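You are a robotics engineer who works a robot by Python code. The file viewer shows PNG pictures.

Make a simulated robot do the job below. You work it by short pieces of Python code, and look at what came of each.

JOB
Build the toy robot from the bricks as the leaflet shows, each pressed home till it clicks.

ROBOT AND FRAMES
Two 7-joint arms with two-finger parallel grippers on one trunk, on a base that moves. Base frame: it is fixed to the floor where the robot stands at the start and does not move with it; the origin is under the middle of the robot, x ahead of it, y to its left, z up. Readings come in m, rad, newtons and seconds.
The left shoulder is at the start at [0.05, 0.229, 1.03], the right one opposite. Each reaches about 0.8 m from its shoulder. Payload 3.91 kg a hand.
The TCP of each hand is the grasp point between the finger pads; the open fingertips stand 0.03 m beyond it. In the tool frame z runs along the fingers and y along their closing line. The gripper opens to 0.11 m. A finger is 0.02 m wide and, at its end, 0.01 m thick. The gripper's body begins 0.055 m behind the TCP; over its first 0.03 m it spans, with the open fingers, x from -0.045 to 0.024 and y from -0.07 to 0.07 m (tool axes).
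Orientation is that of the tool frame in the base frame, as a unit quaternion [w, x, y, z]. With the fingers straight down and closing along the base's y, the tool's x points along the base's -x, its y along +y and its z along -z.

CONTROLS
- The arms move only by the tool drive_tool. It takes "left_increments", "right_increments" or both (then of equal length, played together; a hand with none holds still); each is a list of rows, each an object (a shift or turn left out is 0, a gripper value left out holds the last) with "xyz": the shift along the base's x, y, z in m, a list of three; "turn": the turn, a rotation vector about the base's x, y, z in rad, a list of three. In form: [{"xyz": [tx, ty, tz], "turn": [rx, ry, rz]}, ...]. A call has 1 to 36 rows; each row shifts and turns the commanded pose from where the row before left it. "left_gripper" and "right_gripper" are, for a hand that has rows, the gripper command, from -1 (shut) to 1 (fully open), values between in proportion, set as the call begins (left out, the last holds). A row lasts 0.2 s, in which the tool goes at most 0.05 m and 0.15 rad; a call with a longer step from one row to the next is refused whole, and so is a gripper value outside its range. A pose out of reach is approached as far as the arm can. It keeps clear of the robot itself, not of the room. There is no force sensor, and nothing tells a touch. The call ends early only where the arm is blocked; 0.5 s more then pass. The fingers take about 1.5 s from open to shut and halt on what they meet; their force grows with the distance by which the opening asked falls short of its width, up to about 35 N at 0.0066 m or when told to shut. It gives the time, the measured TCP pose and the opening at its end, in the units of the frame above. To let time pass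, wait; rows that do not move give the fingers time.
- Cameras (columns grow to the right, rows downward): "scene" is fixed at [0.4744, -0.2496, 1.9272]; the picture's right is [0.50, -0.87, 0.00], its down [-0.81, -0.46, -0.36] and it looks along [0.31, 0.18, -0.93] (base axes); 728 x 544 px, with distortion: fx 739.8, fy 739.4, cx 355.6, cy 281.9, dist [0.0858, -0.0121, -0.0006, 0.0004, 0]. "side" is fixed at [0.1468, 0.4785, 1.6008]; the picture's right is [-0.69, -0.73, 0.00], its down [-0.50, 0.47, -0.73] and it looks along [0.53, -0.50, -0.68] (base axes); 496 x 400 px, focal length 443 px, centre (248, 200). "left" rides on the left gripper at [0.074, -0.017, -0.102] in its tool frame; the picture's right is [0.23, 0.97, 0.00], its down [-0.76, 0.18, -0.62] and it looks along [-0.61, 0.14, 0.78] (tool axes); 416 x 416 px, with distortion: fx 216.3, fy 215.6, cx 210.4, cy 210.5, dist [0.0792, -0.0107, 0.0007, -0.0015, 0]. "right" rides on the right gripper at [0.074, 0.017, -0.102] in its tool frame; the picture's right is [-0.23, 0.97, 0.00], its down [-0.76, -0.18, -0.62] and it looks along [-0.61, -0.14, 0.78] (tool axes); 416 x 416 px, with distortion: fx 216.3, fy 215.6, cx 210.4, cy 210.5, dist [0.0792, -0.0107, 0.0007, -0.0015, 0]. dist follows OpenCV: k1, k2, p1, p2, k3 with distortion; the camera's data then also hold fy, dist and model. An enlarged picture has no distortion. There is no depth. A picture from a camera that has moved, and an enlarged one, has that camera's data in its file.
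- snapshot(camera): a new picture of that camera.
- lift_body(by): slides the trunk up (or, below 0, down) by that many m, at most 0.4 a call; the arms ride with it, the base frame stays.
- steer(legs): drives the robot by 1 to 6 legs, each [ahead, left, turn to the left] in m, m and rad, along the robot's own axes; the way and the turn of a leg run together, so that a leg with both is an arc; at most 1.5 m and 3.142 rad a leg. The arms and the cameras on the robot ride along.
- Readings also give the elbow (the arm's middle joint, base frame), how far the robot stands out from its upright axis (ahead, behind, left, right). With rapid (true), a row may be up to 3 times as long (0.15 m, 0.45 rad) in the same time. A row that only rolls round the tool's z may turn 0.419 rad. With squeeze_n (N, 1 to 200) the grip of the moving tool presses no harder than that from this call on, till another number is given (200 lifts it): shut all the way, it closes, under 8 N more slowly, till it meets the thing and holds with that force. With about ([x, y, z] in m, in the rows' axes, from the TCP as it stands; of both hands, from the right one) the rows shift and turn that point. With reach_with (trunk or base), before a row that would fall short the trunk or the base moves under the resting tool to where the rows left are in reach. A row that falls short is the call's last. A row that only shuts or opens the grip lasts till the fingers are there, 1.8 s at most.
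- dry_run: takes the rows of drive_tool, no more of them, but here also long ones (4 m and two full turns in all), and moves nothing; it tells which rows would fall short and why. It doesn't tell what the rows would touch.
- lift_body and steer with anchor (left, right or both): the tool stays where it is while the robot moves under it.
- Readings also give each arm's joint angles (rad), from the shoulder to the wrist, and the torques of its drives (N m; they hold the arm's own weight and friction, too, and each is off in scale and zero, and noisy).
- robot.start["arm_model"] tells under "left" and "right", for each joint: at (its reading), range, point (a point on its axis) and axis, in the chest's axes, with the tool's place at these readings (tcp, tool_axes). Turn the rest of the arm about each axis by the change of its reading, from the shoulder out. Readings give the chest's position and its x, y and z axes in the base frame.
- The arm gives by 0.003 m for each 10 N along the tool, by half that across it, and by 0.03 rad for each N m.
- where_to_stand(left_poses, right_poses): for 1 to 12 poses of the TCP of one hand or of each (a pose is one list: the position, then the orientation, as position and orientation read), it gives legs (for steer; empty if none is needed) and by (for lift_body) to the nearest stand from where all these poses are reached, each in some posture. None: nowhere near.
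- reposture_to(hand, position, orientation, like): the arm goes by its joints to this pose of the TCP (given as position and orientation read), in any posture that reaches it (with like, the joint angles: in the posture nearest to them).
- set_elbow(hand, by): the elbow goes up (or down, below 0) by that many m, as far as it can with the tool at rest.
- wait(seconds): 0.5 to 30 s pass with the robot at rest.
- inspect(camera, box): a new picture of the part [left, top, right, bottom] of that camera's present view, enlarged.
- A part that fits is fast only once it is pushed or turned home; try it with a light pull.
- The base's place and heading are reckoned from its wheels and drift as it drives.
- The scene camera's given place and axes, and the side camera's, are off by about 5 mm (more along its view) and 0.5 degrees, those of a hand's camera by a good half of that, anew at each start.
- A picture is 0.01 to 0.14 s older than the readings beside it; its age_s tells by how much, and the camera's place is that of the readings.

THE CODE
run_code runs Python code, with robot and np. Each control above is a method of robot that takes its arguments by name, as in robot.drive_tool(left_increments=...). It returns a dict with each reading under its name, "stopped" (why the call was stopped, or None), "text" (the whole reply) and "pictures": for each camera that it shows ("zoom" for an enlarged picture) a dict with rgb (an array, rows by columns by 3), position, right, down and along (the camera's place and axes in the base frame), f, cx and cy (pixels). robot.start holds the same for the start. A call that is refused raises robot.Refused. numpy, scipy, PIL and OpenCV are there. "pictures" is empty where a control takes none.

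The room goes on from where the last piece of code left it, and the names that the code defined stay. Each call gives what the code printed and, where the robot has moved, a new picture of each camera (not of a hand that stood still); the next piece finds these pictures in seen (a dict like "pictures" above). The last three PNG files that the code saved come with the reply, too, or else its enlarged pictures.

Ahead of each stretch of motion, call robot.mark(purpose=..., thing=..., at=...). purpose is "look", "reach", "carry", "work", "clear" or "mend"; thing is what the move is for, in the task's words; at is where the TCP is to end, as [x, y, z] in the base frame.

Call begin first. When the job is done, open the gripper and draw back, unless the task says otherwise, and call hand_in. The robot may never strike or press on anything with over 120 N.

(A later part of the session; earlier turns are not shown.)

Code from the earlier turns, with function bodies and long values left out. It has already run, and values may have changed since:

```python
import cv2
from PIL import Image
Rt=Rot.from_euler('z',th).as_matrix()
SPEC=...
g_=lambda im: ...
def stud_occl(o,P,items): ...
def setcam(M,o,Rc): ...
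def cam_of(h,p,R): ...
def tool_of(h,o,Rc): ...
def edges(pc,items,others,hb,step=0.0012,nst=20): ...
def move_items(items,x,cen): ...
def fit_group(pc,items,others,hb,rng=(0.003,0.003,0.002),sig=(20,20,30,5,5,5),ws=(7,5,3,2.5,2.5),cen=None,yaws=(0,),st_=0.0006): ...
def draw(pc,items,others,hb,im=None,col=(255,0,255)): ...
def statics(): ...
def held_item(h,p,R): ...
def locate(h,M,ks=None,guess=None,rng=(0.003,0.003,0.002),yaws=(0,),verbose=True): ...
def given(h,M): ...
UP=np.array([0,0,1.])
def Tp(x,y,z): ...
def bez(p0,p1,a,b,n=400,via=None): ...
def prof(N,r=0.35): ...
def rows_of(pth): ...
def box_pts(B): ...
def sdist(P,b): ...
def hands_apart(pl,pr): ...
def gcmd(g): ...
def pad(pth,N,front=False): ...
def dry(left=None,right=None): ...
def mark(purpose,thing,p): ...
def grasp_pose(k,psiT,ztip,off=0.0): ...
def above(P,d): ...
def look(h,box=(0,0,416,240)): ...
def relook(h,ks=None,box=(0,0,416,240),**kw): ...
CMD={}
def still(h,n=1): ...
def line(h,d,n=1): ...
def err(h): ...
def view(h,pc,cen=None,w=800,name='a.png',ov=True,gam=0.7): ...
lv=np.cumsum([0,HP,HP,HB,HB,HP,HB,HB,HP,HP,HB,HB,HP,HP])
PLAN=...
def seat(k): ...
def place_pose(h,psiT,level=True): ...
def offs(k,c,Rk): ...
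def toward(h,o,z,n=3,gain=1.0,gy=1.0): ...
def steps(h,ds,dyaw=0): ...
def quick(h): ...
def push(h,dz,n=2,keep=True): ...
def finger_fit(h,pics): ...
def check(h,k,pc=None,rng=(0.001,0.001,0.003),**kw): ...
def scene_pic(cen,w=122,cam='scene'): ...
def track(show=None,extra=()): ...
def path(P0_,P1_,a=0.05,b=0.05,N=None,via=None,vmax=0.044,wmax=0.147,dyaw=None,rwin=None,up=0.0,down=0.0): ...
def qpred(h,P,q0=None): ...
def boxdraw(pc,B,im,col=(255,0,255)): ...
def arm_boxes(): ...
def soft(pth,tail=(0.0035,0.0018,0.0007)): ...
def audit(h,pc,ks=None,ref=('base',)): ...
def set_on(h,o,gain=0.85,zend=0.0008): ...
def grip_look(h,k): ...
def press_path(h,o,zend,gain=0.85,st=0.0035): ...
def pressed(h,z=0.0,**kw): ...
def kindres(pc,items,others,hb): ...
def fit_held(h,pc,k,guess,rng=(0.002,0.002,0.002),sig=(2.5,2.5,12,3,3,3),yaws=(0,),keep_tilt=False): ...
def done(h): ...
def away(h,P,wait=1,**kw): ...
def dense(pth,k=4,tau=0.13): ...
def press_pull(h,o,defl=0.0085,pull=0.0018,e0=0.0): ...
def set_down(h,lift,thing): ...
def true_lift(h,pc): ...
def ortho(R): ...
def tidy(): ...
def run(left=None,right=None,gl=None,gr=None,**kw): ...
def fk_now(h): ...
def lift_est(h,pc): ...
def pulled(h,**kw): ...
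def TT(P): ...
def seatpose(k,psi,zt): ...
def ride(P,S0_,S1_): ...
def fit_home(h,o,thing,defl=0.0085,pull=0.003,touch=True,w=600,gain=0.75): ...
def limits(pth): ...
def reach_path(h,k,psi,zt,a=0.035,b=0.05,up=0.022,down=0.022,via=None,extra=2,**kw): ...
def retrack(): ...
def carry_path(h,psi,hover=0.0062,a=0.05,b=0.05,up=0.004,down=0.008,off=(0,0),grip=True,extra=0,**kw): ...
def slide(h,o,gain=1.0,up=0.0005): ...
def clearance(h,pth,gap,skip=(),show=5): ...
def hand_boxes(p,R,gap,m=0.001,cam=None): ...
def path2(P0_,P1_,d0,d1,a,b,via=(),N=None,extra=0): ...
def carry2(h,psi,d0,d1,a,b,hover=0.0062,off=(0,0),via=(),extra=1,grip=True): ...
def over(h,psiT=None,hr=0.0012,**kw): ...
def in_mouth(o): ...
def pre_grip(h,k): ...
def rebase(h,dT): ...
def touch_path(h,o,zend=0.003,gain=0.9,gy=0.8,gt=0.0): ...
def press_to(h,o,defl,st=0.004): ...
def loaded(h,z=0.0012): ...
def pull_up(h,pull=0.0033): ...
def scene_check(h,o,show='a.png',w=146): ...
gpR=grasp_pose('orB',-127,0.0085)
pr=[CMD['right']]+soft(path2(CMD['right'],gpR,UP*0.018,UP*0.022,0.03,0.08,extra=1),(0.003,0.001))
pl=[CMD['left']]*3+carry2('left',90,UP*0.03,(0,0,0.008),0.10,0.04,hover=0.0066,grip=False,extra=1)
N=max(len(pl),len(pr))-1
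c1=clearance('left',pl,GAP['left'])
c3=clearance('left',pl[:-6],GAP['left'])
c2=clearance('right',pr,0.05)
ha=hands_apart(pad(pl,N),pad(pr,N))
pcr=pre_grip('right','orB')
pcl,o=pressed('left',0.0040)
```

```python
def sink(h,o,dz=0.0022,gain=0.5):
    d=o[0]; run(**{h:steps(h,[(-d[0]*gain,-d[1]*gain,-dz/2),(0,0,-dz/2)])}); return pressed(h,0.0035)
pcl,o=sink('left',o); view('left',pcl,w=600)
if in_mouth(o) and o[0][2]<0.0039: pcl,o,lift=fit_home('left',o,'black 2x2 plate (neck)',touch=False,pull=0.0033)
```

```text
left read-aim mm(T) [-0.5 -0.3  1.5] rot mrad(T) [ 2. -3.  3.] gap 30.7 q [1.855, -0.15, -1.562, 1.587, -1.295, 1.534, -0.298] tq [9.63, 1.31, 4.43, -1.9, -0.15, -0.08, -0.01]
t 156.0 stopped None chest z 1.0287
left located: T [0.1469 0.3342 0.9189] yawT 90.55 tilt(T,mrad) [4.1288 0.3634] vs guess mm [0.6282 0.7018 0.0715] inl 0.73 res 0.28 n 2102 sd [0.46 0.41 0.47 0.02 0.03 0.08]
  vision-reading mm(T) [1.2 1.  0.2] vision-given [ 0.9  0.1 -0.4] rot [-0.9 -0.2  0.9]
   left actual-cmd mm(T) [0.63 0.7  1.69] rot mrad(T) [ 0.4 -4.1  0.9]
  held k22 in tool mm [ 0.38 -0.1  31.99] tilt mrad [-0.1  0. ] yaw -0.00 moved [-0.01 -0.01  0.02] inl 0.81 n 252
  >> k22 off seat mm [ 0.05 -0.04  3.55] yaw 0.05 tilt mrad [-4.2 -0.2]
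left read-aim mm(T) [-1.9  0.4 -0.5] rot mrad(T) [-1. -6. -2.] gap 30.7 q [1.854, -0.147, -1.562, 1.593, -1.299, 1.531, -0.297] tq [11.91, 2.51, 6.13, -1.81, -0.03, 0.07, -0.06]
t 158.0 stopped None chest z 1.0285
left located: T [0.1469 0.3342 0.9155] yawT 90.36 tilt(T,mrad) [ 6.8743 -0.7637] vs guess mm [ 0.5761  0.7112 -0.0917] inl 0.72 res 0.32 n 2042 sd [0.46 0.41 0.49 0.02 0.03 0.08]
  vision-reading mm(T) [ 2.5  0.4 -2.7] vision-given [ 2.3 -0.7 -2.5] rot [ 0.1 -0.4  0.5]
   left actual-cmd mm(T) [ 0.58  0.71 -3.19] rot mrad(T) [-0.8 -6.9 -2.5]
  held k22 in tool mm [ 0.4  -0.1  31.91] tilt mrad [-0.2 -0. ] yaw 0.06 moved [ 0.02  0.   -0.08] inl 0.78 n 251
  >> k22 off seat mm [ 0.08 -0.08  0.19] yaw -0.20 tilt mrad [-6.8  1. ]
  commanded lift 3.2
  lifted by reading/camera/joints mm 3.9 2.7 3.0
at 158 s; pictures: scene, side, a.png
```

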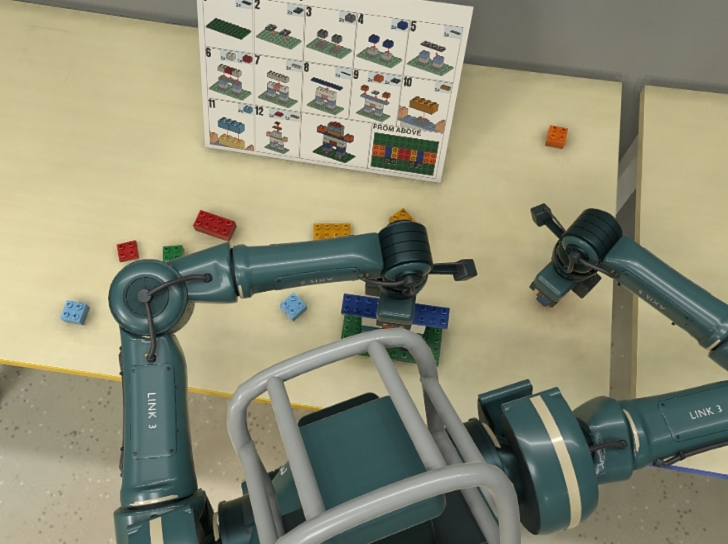

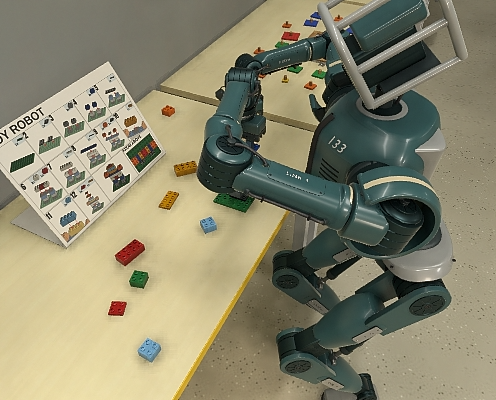

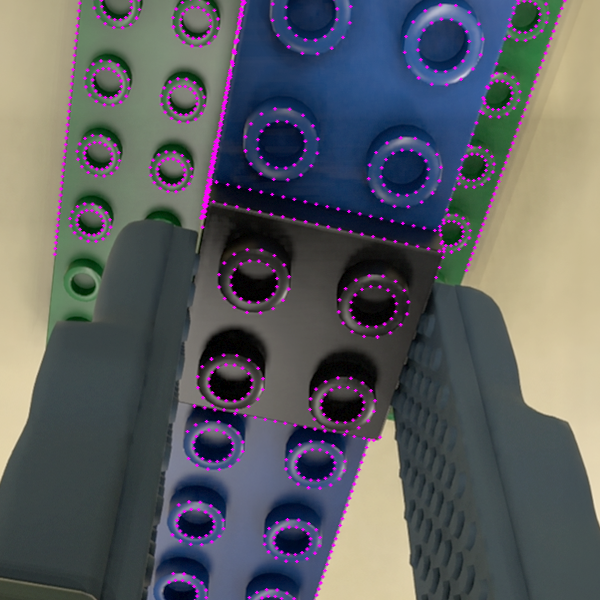

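```python
PLAN['lbA']=(0,-.016,lv[10],0); PLAN['lbB']=(0,.016,lv[10],0)
set_down('left',0.0033,'black 2x2 plate (neck)'); done('left'); r=track()
gpL=grasp_pose('lbA',87,0.0085)
pl=[CMD['left']]+soft(path2(CMD['left'],gpL,UP*0.016,UP*0.022,0.03,0.07,extra=1),(0.003,0.001)); limits(pl)
pr=[CMD['right']]*3+carry2('right',-90,UP*0.03,(0,0,0.008),0.10,0.04,hover=0.0066,off=(0,-0.0008),grip=False,extra=1)
N=max(len(pl),len(pr))-1
c1=clearance('left',pl,0.05); c2=clearance('right',pr,GAP['right']); c3=clearance('right',pr[:-6],GAP['right']); ha=hands_apart(pad(pl,N),pad(pr,N))
assert min(c2.values())>0.002 and min(c3.values())>0.012 and min(c1.values())>0.006 and ha>0.035
mark('carry','orange 2x2 brick (right hand of the toy)',pr[-1][0]); run(pl,pr,gl=0.05)
r=track()
pcl=pre_grip('left','lbA')
pcr,o=over('right',hr=0.002); view('right',pcr,w=1000);
```

```text
left read-aim mm(T) [-1.3  1.3 -1.2] rot mrad(T) [ 0. -7. -4.] gap 30.7 q [1.848, -0.147, -1.567, 1.595, -1.304, 1.527, -0.297] tq [11.71, 2.17, 5.9, -1.78, -0.07, -0.09, -0.05]
t 158.8 stopped None chest z 1.0286
model moved mm(T) [ 0.08 -0.44] deg 0.01 inl 0.82 n 321 sd [2.3  0.12 0.11]
left clear mm: k22 8@3, b210 8@0, lbA 9@19, w26 9@0, red 25@0 | rows 22
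right clear mm: b210 3@18, w26 9@18, whiteB 28@18, k22 33@18, red 44@18 | rows 16
right clear mm: b210 43@13, w26 73@13, whiteB 83@13, k26 96@13, k22 100@13 | rows 10
hands apart mm 112
left read-aim mm(T) [0.2 1.5 0.2] rot mrad(T) [ 2. -3. -2.] gap 49.6 q [1.604, 1.004, -1.691, 1.56, -1.555, 1.477, -1.539] tq [11.86, -0.7, 5.7, -0.44, -0.03, -0.06, -0.07]
right read-aim mm(T) [-1.1  0.7 -0.6] rot mrad(T) [ 4. -2.  1.] gap 30.1 q [2.1, 1.026, -1.759, 2.419, -1.192, 1.545, 0.25] tq [9.27, -2.36, 3.42, -2.14, 0.03, 0.02, -0.13]
t 163.6 stopped None chest z 1.0321
model moved mm(T) [-0.56 -0.09] deg -0.04 inl 0.78 n 870 sd [1.84 0.09 0.07]
  held lbA in tool mm [ 1.3   1.4  38.68] tilt mrad [-0.9  0.9] yaw -0.14 moved [1.3  1.4  0.18] inl 0.79 n 302
right located: T [0.1483 0.2695 0.9305] yawT -89.38 tilt(T,mrad) [3.4636 3.3338] vs guess mm [0.5914 0.171  1.2117] inl 0.76 res 0.30 n 1901 sd [0.45 0.39 0.57 0.02 0.03 0.11]
  vision-reading mm(T) [ 1.6 -0.6  1.8] vision-given [ 1.9 -0.4  1.4] rot [-3.3 -0.7  0.4]
   right actual-cmd mm(T) [0.59 0.17 1.21] rot mrad(T) [ 3.3 -3.5  1.8]
  held orB in tool mm [-0.73  0.06 39.27] tilt mrad [ 0.8 -0. ] yaw 0.01 moved [-0.03  0.06 -0.  ] inl 0.80 n 256
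  >> orB off seat mm [ 1.39 -0.46  7.81] yaw 0.13 tilt mrad [-3.5 -2.5]
at 164 s; pictures: scene, right, left, side, a.png
```

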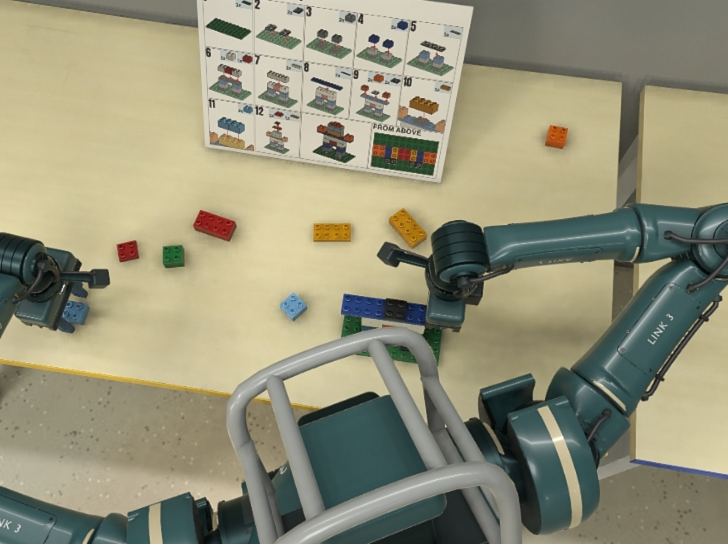

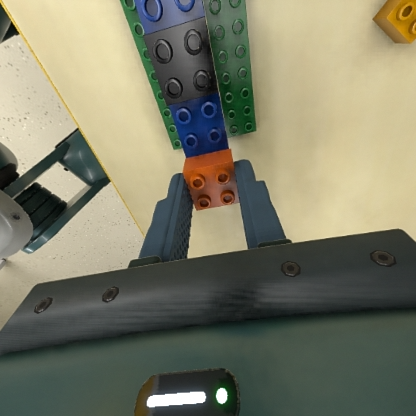

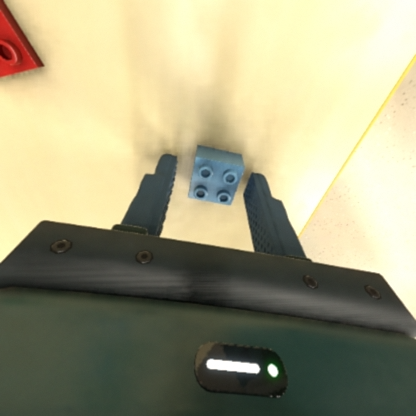

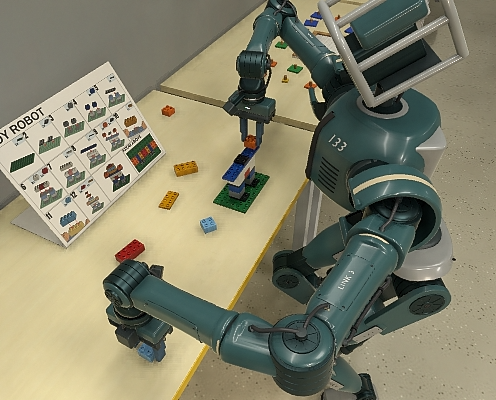

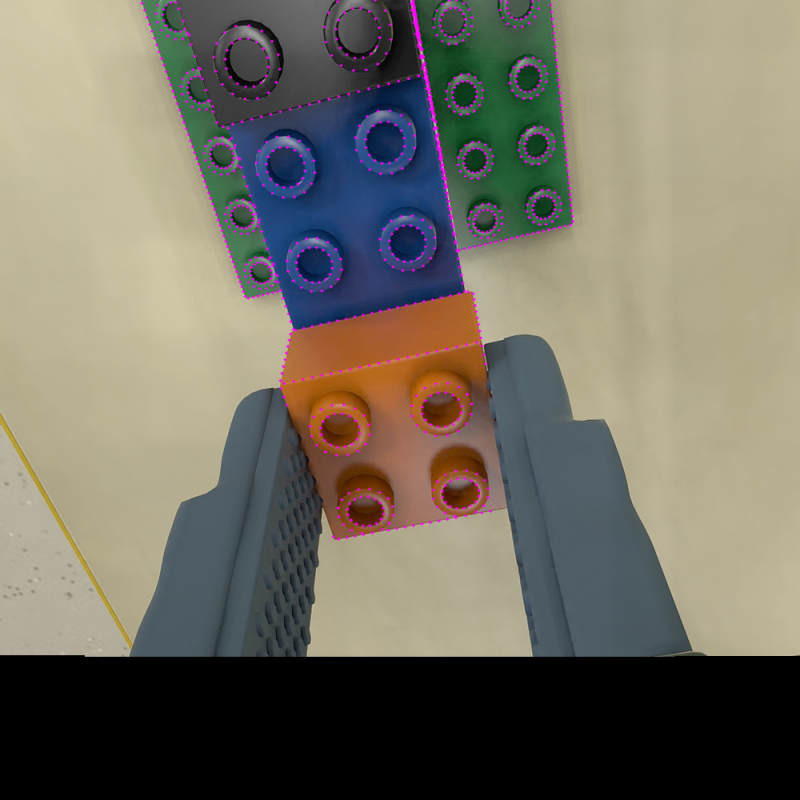

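```python
mark('work','orange 2x2 brick (right hand of the toy)',place_pose('right',-90)[0])
run(still('left'),touch_path('right',o,zend=0.0038,gain=0.8),gl=0); pcr,o=pressed('right',0.0040); view('right',pcr,w=600); print(in_mouth(o))
```

```text
left read-aim mm(T) [0.3 1.4 0.2] rot mrad(T) [ 5. -4. -2.] gap 30.3 q [1.604, 1.004, -1.691, 1.56, -1.555, 1.477, -1.539] tq [11.85, -0.68, 5.39, -0.45, -0.06, -0.07, 0.0]
right read-aim mm(T) [-1.   0.1  0.3] rot mrad(T) [ 4. -2.  3.] gap 30.1 q [2.091, 1.023, -1.763, 2.428, -1.206, 1.536, 0.26] tq [8.22, -2.77, 3.25, -2.03, -0.11, -0.11, -0.13]
t 164.5 stopped None chest z 1.0321
right located: T [0.1471 0.27   0.9264] yawT -89.31 tilt(T,mrad) [3.0691 3.755 ] vs guess mm [ 0.4616  0.3056 -0.2926] inl 0.75 res 0.28 n 1911 sd [0.44 0.38 0.57 0.02 0.03 0.1 ]
  vision-reading mm(T) [1.5 0.2 0.8] vision-given [1.9 0.4 0.6] rot [-1.9  0.2 -0.5]
   right actual-cmd mm(T) [0.46 0.31 1.12] rot mrad(T) [ 3.7 -3.1  4.9]
  held orB in tool mm [-0.73  0.06 39.26] tilt mrad [ 0.7 -0. ] yaw -0.01 moved [ 0.    0.01 -0.01] inl 0.76 n 256
  >> orB off seat mm [0.14 0.06 3.72] yaw 0.23 tilt mrad [-3.1 -3. ]
True
at 165 s; pictures: scene, right, left, side, a.png
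```

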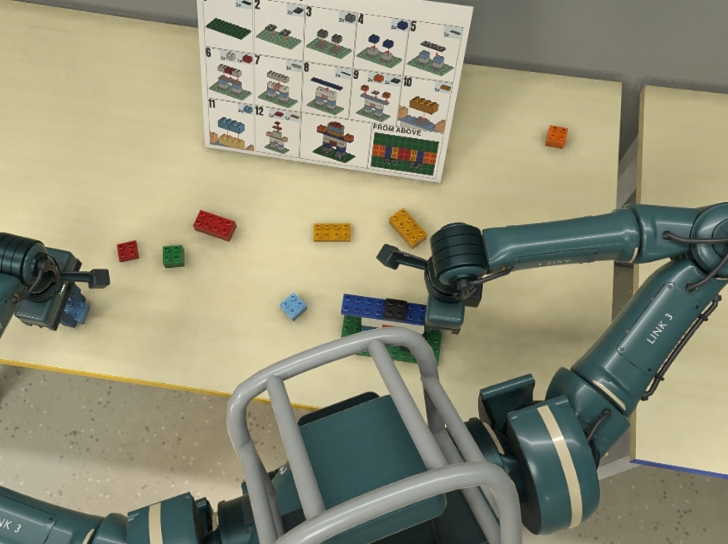

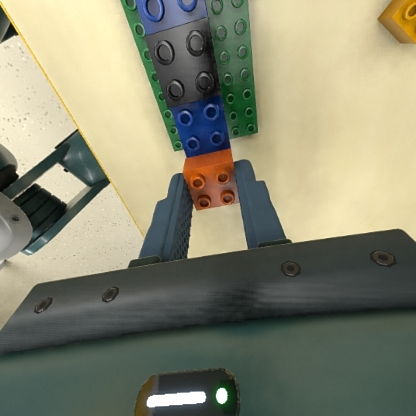

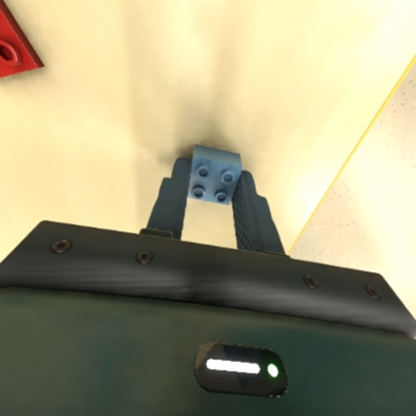

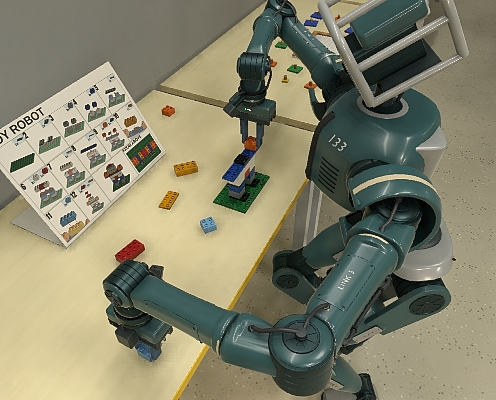

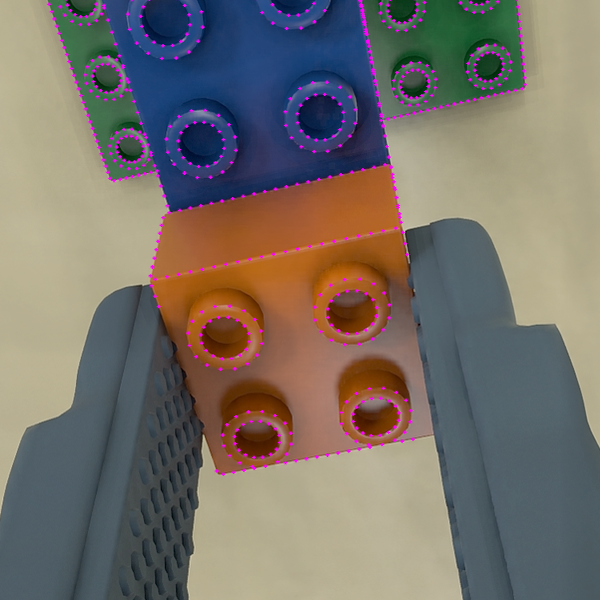

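```python
press_to('right',o,0.0061,st=0.003); pcr,o=loaded('right'); view('right',pcr,w=1000);
```

```text
right read-aim mm(T) [-0.8  0.8  4.6] rot mrad(T) [ 7. -3.  4.] gap 30.1 q [2.079, 1.025, -1.768, 2.431, -1.222, 1.529, 0.262] tq [5.12, -2.17, 1.25, -0.38, -0.15, -0.42, -0.15]
t 165.5 stopped None chest z 1.0323
right located: T [0.147  0.27   0.9226] yawT -89.33 tilt(T,mrad) [5.9952 3.7325] vs guess mm [ 0.3496  0.3142 -0.288 ] inl 0.77 res 0.31 n 1786 sd [0.44 0.39 0.57 0.02 0.03 0.1 ]
  vision-reading mm(T) [ 1.2 -0.5  1.4] vision-given [0.6 0.4 1.3] rot [-3.  -0.9 -1. ]
   right actual-cmd mm(T) [0.35 0.31 6.01] rot mrad(T) [ 3.7 -6.   4.6]
  held orB in tool mm [-0.81  0.07 39.31] tilt mrad [ 4.5 -1.6] yaw -0.02 moved [-0.09  0.01  0.04] inl 0.84 n 256
  >> orB off seat mm [ 0.15 -0.01 -0.13] yaw 0.22 tilt mrad [-7.6  0.8]
at 166 s; pictures: scene, right, side, a.png
```

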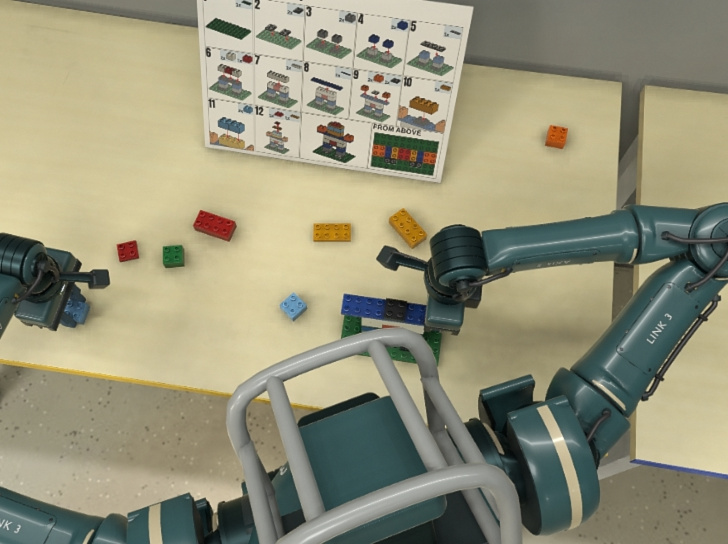

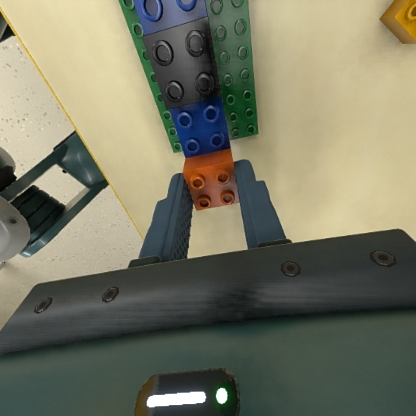

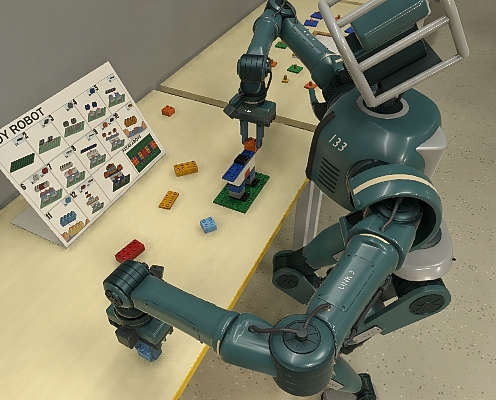

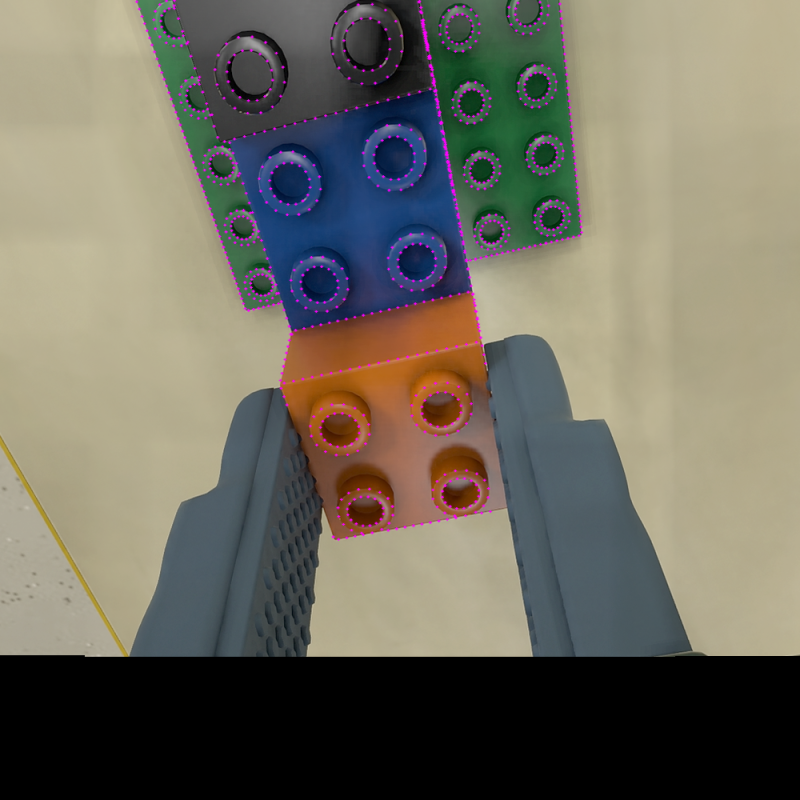

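```python
pcr,o,lift=pull_up('right',0.0026); view('right',pcr,w=700);
```

```text
right read-aim mm(T) [-0.6  0.  -0.9] rot mrad(T) [0. 0. 5.] gap 30.1 q [2.084, 1.023, -1.761, 2.428, -1.208, 1.539, 0.262] tq [9.63, -2.48, 3.58, -2.47, 0.03, 0.0, -0.14]
t 166.2 stopped None chest z 1.0319
right located: T [0.1471 0.2703 0.9234] yawT -89.37 tilt(T,mrad) [ 2.9222 -3.653 ] vs guess mm [0.5094 0.5686 0.5262] inl 0.56 res 0.42 n 1877 sd [0.61 0.47 0.71 0.02 0.04 0.12]
  vision-reading mm(T) [ 1.1  0.6 -0.9] vision-given [ 0.6  1.  -1.3] rot [-3.2 -4.5  0.5]
   right actual-cmd mm(T) [ 0.51  0.57 -1.74] rot mrad(T) [-3.7 -2.9  3.9]
  held orB in tool mm [-0.8   0.07 39.29] tilt mrad [ 4.7 -1.6] yaw -0.03 moved [ 0.01  0.   -0.02] inl 0.82 n 256
  >> orB off seat mm [ 0.19 -0.04  0.75] yaw 0.19 tilt mrad [-4.5  8.4]
  commanded lift 1.7
  lifted by reading/camera/joints mm 2.1 1.5 1.2
at 166 s; pictures: scene, side, a.png
```

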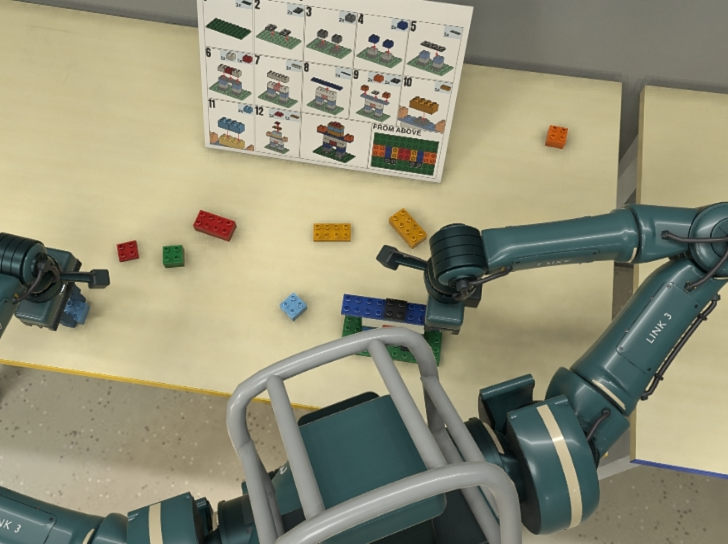

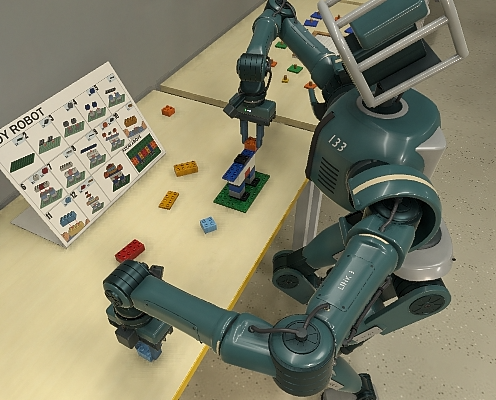

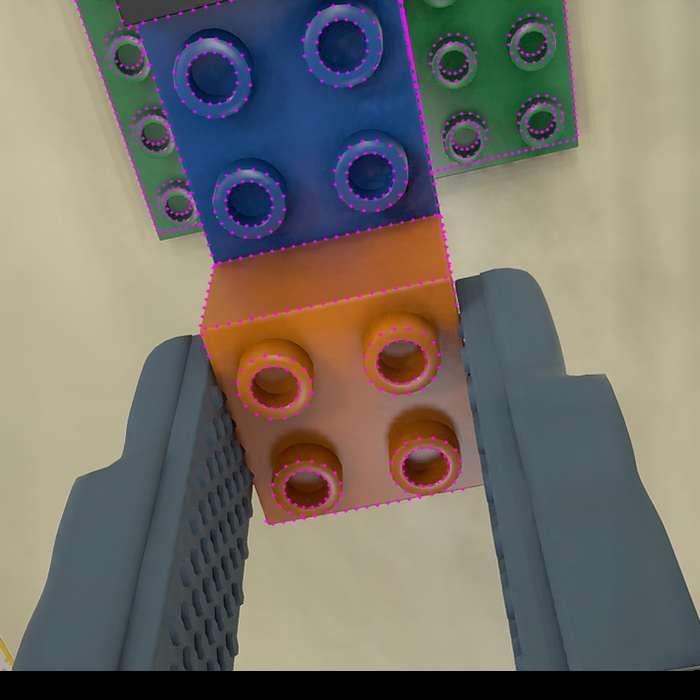

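```python
A=LOG[-2]['pc']; Bp=LOG[-1]['pc']; print(A['rgb'].shape,Bp['rgb'].shape,A['cx'],Bp['cx'])
ga=cv2.cvtColor(A['rgb'],cv2.COLOR_RGB2GRAY); gb=cv2.cvtColor(Bp['rgb'],cv2.COLOR_RGB2GRAY)
Image.fromarray(g_(np.dstack([ga,gb,gb])[0:1100,500:1400])).save('a.png')
p,R=LOG[-2]['pose']; hb=hand_boxes(p,R,GAP['right']); pcx=setcam(pcr,*cam_of('right',p,R)); al=[(j,*STATE[j]) for j in statics()]+held_item('right',p,R)
for grp in (['base'],['b210','k22'],['orB']):
    r=fit_group(pcx,[i for i in al if i[0] in grp],[i for i in al if i[0] not in grp],hb,rng=(0.0012,0.0012,0.002),sig=(10,10,10,3,3,3),cen=seat('orB')[0],st_=0.0004)
    print(grp,'rot',(r['x'][:3]@Rt*1e3).round(1),'shift',(r['x'][3:]@Rt*1e3).round(2),'inl %.2f'%r['inl'],r['sd'].round(2))
```

```text
(1148, 1990, 3) (1148, 1990, 3) 1001.1188999730385 1001.1188999730385
['base'] rot [-6.2 -4.9  0.7] shift [-0.24 -0.1  -0.18] inl 0.80 [3.53 3.65 0.77 0.36 0.34 0.18]
['b210', 'k22'] rot [-5.5 -3.4  2. ] shift [ 0.03 -0.   -0.29] inl 0.71 [4.86 4.98 1.27 0.07 0.04 0.25]
['orB'] rot [-0.8 -0.4  0. ] shift [ 0.   -0.01 -0.01] inl 0.83 [4.58 6.49 4.54 0.15 0.2  0.31]
at 166 s; pictures: a.png
```

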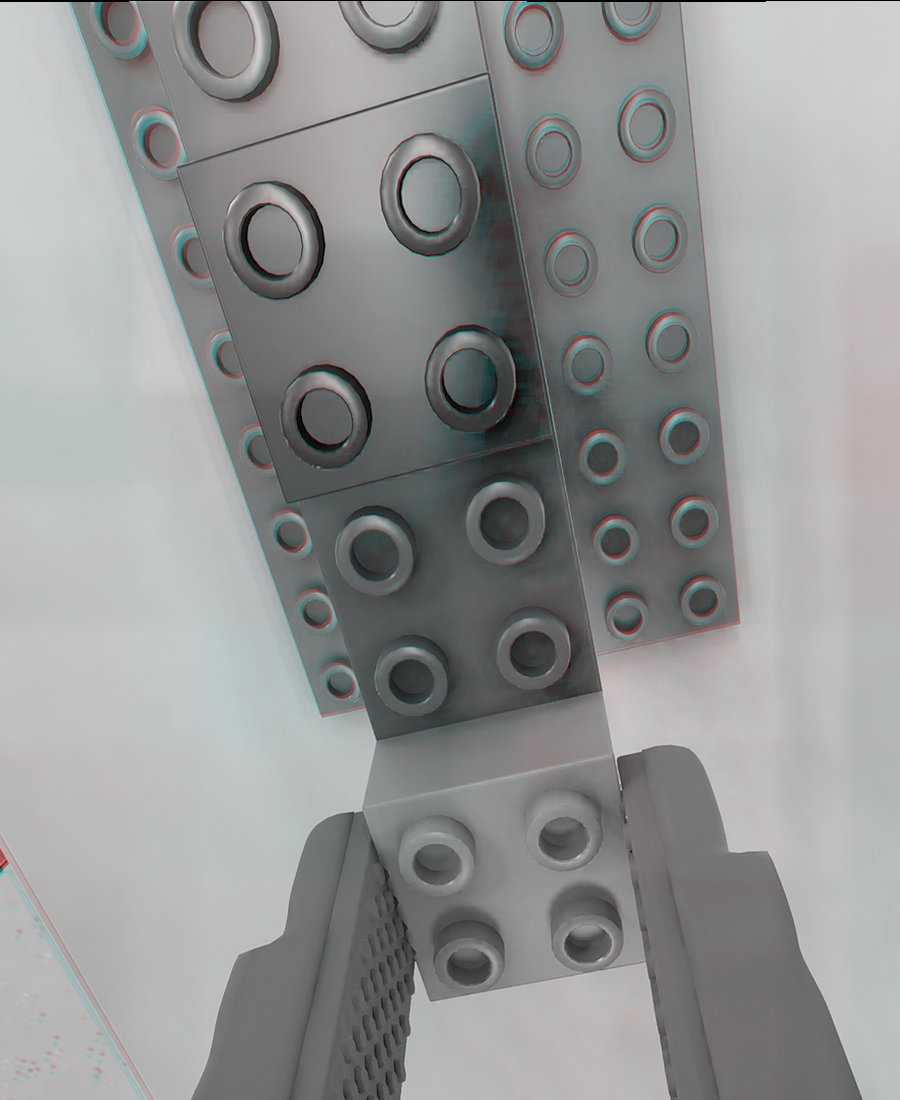

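```python
LASTM={}
_relook=relook
def relook(h,ks=None,box=(0,0,416,240),**kw):
    pc=_relook(h,ks,box,**kw); LASTM[h]=(POSE[h],CMD[h],HELD[h][0] if HELD[h] else None); return pc
def guess_for(h,z):
    k,ct,Rk=HELD[h]; p,R=CMD[h]
    if h in LASTM and LASTM[h][2]==k:
        (pm,Rm),(pc_,Rc_),_=LASTM[h]; R=ortho(R@Rc_.T@Rm); p=p+pm-pc_
    POSE[h]=(np.r_[p[:2],seat(k)[0][2]+z+ct[2]],R)
def pressed(h,z=0.0,**kw):
    guess_for(h,z); return over(h,rng=(0.0024,0.0024,0.003),**kw)
def loaded(h,z=0.0002):
    guess_for(h,z); k=HELD[h][0]; pc=relook(h,ks=BUILT,rng=(0.0024,0.0024,0.005)); err(h); p,R=POSE[h]; long_=SPEC[k][1]>=4
    c,Rk=fit_held(h,pc,k,held_item(h,p,R)[0][1:],rng=(0.0008,0.0008,0.004),sig=(12,12,12,3,3,5) if long_ else (3,3,12,3,3,5),keep_tilt=long_)
    return pc,offs(k,c,Rk)
set_down('right',0.003,'orange 2x2 brick (right hand of the toy)'); done('right'); r=track()
gpR=grasp_pose('orA',-95,0.0085)
pr=[CMD['right']]+soft(path2(CMD['right'],gpR,UP*0.022,UP*0.022,0.03,0.06,extra=1),(0.003,0.001)); limits(pr)
c2=clearance('right',pr,0.05); qpred('right',gpR); dry(right=pr)
```

```text
right read-aim mm(T) [-0.7  0.3  0.4] rot mrad(T) [ 8. -2.  3.] gap 30.1 q [2.077, 1.028, -1.763, 2.433, -1.22, 1.531, 0.26] tq [8.95, -1.65, 3.12, -1.5, -0.04, -0.04, -0.1]
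t 166.8 stopped None chest z 1.0321
model moved mm(T) [ 0.1  -0.11] deg 0.09 inl 0.78 n 871 sd [2.03 0.09 0.07]
right clear mm: orA 7@17, orB 8@4, b210 10@0, w26 15@0, whiteB 32@0 | rows 20
right q [ 1.65  0.82 -1.91  0.63 -1.31  1.44 -1.24] miss 0.0000
every row is in reach
at 167 s; pictures: scene, side, 2143_zoom.png
```

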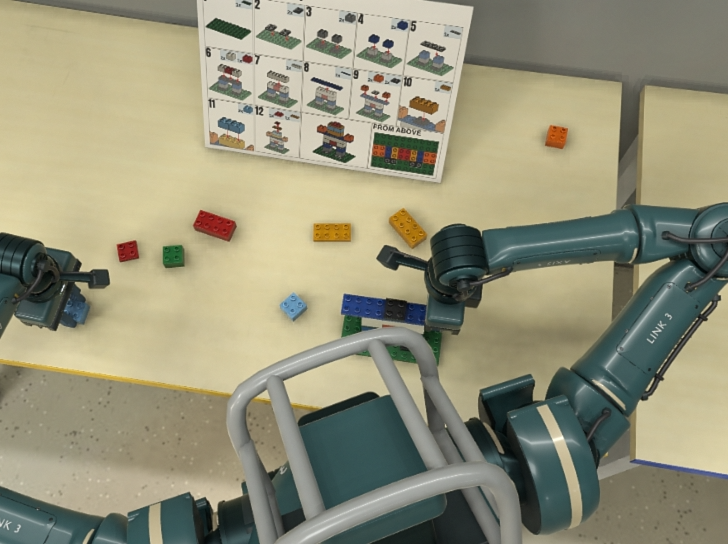

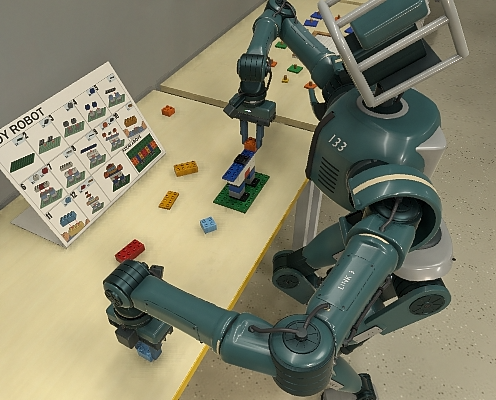

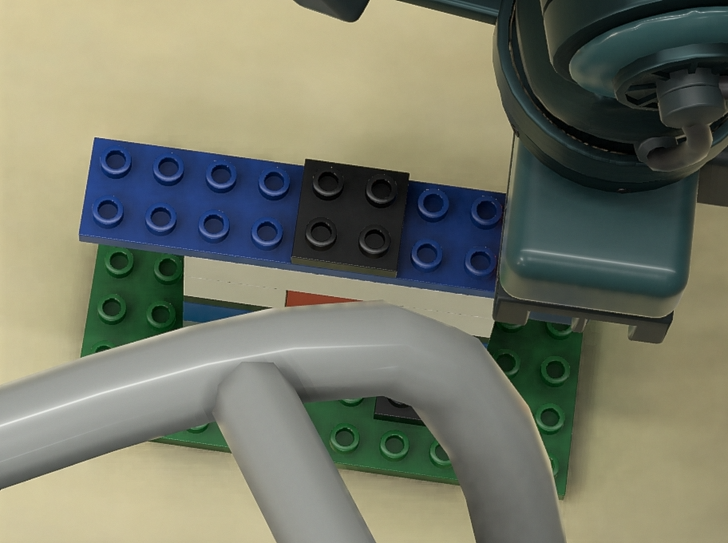

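```python
pr=[CMD['right']]+soft(path2(CMD['right'],gpR,UP*0.022,UP*0.028,0.03,0.06,extra=3),(0.003,0.001)); limits(pr)
c2=clearance('right',pr,0.052); assert min(c2.values())>0.007
mark('reach','orange 2x2 brick (left hand of the toy)',gpR[0]); run(right=pr,gr=0.052)
r=track()
pcr=pre_grip('right','orA')
```

```text
right clear mm: orA 9@19, orB 9@4, b210 11@0, w26 16@0, whiteB 32@0 | rows 22
right read-aim mm(T) [-1.  -0.3 -1.5] rot mrad(T) [ 7. -3.  7.] gap 52.3 q [1.62, 0.846, -1.829, 0.66, -1.372, 1.457, -1.225] tq [17.32, 0.6, 2.98, -0.19, 0.05, -0.07, -0.07]
t 171.9 stopped None chest z 1.0319
model moved mm(T) [-0.08 -0.05] deg -0.05 inl 0.81 n 947 sd [1.33 0.07 0.06]
  held orA in tool mm [ 0.49  0.48 39.04] tilt mrad [1.3 0.3] yaw 0.25 moved [0.49 0.48 0.54] inl 0.84 n 301
at 172 s; pictures: scene, right, side, a.png
```

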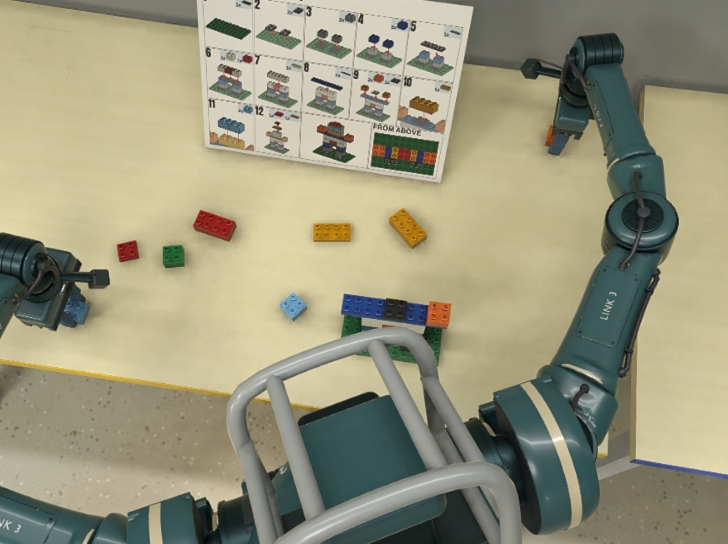

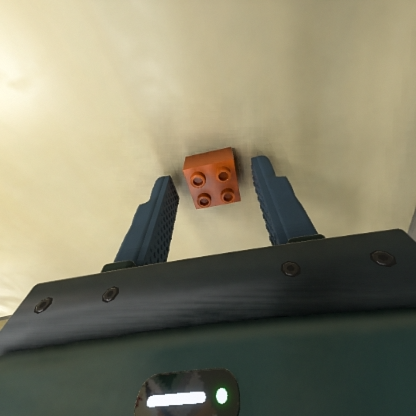

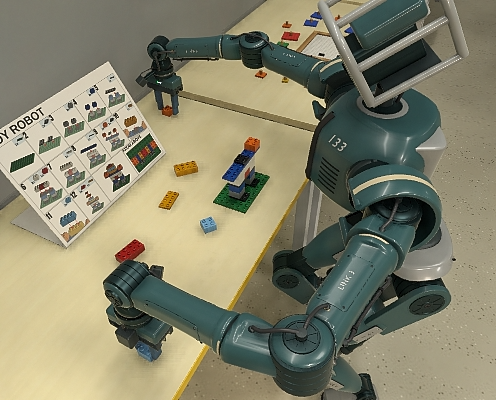

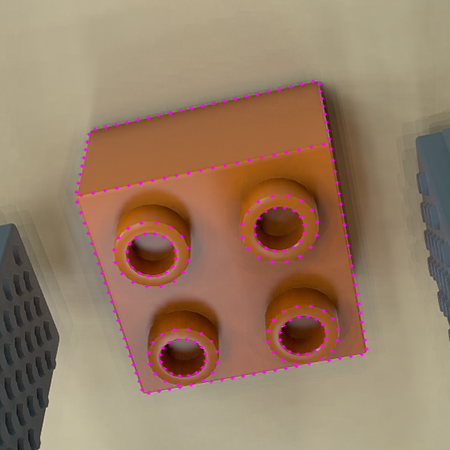

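```python
pr=carry2('right',-90,UP*0.008,(0,0,0.008),0.08,0.05,hover=0.006,off=(-0.0005,0),via=[Tp(0.38,0.17,0.95)],extra=1)
c2=clearance('right',pr,0.0305); c3=clearance('right',pr[:-6],0.0305); assert min(c2.values())>0.0015 and min(c3.values())>0.015
mark('carry','orange 2x2 brick (left hand of the toy)',pr[-1][0]); run(right=pr,gr=0)
pcr,o=over('right',hr=0.002); view('right',pcr,w=1000);
```

```text
right clear mm: b210 2@27, w26 9@27, k22 23@19, whiteA 28@27, red 43@27 | rows 25
right clear mm: k22 23@19, b210 29@22, w26 35@22, orB 51@18, whiteA 55@22 | rows 19
right read-aim mm(T) [-0.2  1.6 -0.5] rot mrad(T) [-0. -3.  1.] gap 30.3 q [2.03, 0.552, -1.751, 2.1, -1.201, 1.44, 0.375] tq [12.84, 0.45, 4.12, -1.64, -0.07, -0.04, -0.09]
t 177.6 stopped None chest z 1.0318
right located: T [0.1466 0.397  0.9292] yawT -89.33 tilt(T,mrad) [4.9374 0.1562] vs guess mm [1.0086 0.2288 0.7544] inl 0.82 res 0.24 n 1516 sd [0.7  0.79 0.81 0.03 0.06 0.12]
  vision-reading mm(T) [ 1.2 -1.4  1.3] vision-given [ 0.8 -0.3  0.9] rot [-1.6 -1.3 -0.2]
   right actual-cmd mm(T) [1.01 0.23 0.75] rot mrad(T) [ 0.1 -4.9  2.8]
  held orA in tool mm [ 0.78  0.08 39.13] tilt mrad [0.5 0.1] yaw -0.02 moved [0.29 0.08 0.08] inl 0.70 n 258
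  >> orA off seat mm [0.78 0.51 6.67] yaw 0.18 tilt mrad [-4.8  0.4]
at 178 s; pictures: scene, right, side, a.png
```

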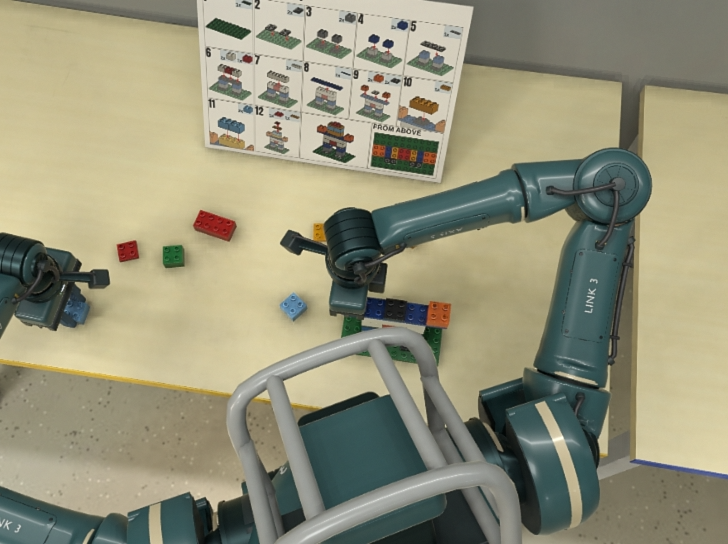

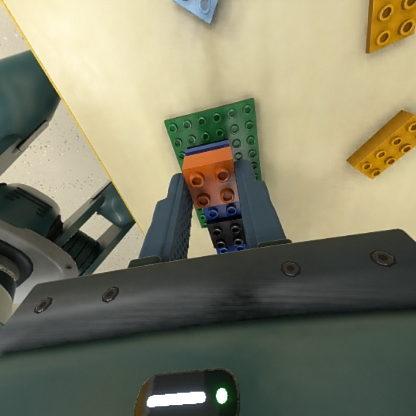

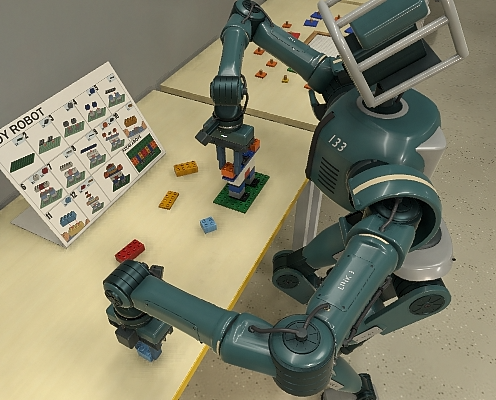

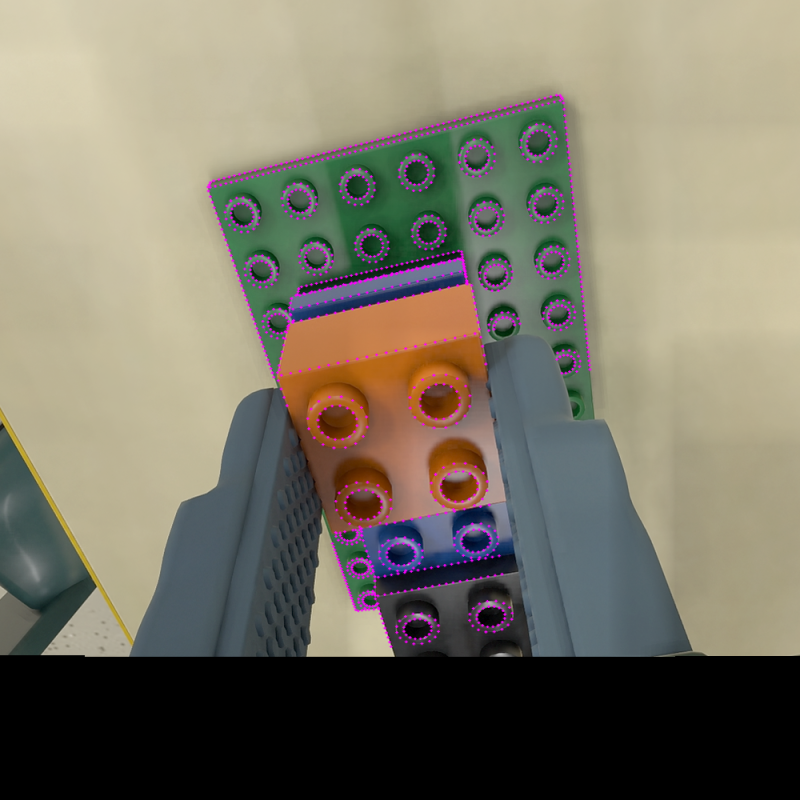

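```python
thing='orange 2x2 brick (left hand of the toy)'
mark('work',thing,place_pose('right',-90)[0])
run(right=touch_path('right',o,zend=0.0038,gain=0.85))
pcr,o=pressed('right',0.004)
print(o,in_mouth(o))
view('right',pcr,w=700)
```

```text
right read-aim mm(T) [-1.   0.6 -1.8] rot mrad(T) [-1. -3.  6.] gap 30.3 q [2.025, 0.55, -1.754, 2.105, -1.21, 1.435, 0.38] tq [12.64, 0.14, 4.08, -1.61, 0.02, 0.06, -0.19]
t 178.5 stopped None chest z 1.0318
right located: T [0.1458 0.3965 0.926 ] yawT -89.49 tilt(T,mrad) [5.5026 0.4546] vs guess mm [-0.1008 -0.0414 -0.4869] inl 0.83 res 0.23 n 1549 sd [0.67 0.71 0.76 0.03 0.05 0.12]
  vision-reading mm(T) [ 1.9 -0.4  2.2] vision-given [ 0.2 -0.7  0.2] rot [-2.1  0.5  1.9]
   right actual-cmd mm(T) [0.91 0.19 0.47] rot mrad(T) [ 0.4 -5.5  2.5]
  held orA in tool mm [ 0.76  0.09 39.14] tilt mrad [0.4 0.1] yaw -0.05 moved [-0.02  0.01  0.01] inl 0.71 n 258
  >> orA off seat mm [0.05 0.03 3.5 ] yaw 0.05 tilt mrad [-5.4 -0. ]
(array([0.    , 0.    , 0.0035]), np.float64(0.0009305265537229435)) True
at 179 s; pictures: scene, right, side, a.png
```

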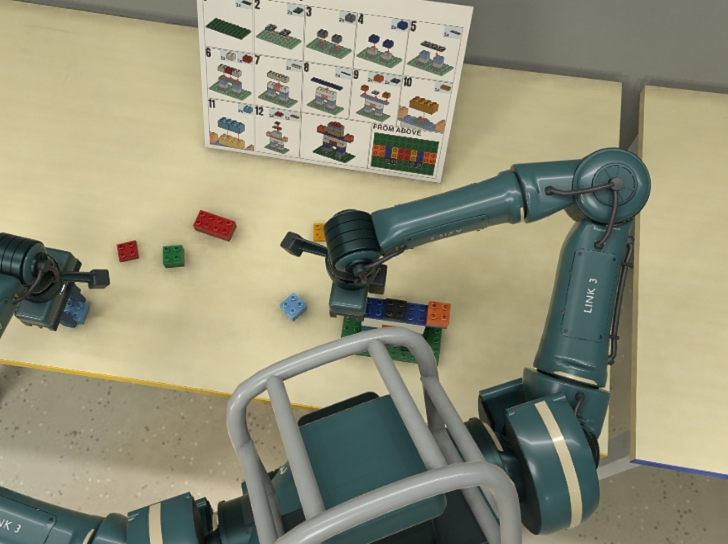

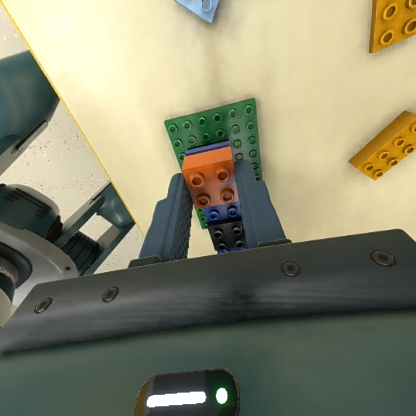

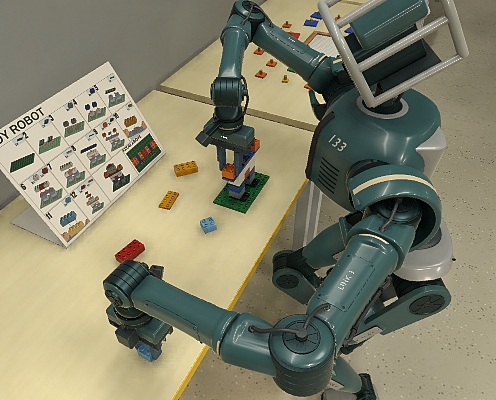

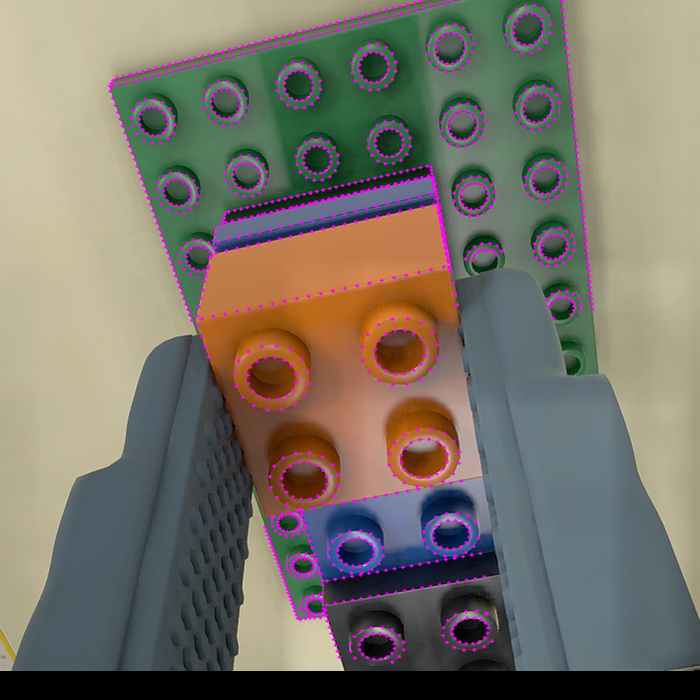

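```python
press_to('right',o,0.006,st=0.003)
pcr,o=loaded('right')
view('right',pcr,w=600)
```

```text
right read-aim mm(T) [-0.9  0.8  4.7] rot mrad(T) [ 1. -4.  6.] gap 30.3 q [2.016, 0.55, -1.758, 2.108, -1.223, 1.428, 0.384] tq [8.36, -0.34, 1.67, -0.16, -0.13, -0.45, -0.12]
t 179.6 stopped None chest z 1.032
right located: T [0.1458 0.3965 0.9225] yawT -89.46 tilt(T,mrad) [8.11   2.5977] vs guess mm [-0.0516  0.0656 -0.1955] inl 0.85 res 0.21 n 1479 sd [0.7  0.73 0.78 0.03 0.06 0.12]
  vision-reading mm(T) [ 1.8 -0.5  1.3] vision-given [1.5 0.4 1. ] rot [-5.1  0.2  2.8]
   right actual-cmd mm(T) [0.86 0.25 6.01] rot mrad(T) [ 2.6 -8.1  3. ]
  held orA in tool mm [ 0.7   0.07 39.22] tilt mrad [0.7 0.1] yaw -0.08 moved [-0.06 -0.02  0.08] inl 0.74 n 258
  >> orA off seat mm [ 0.08  0.12 -0.07] yaw 0.11 tilt mrad [-8.  -1.8]
at 180 s; pictures: scene, right, side, a.png
```

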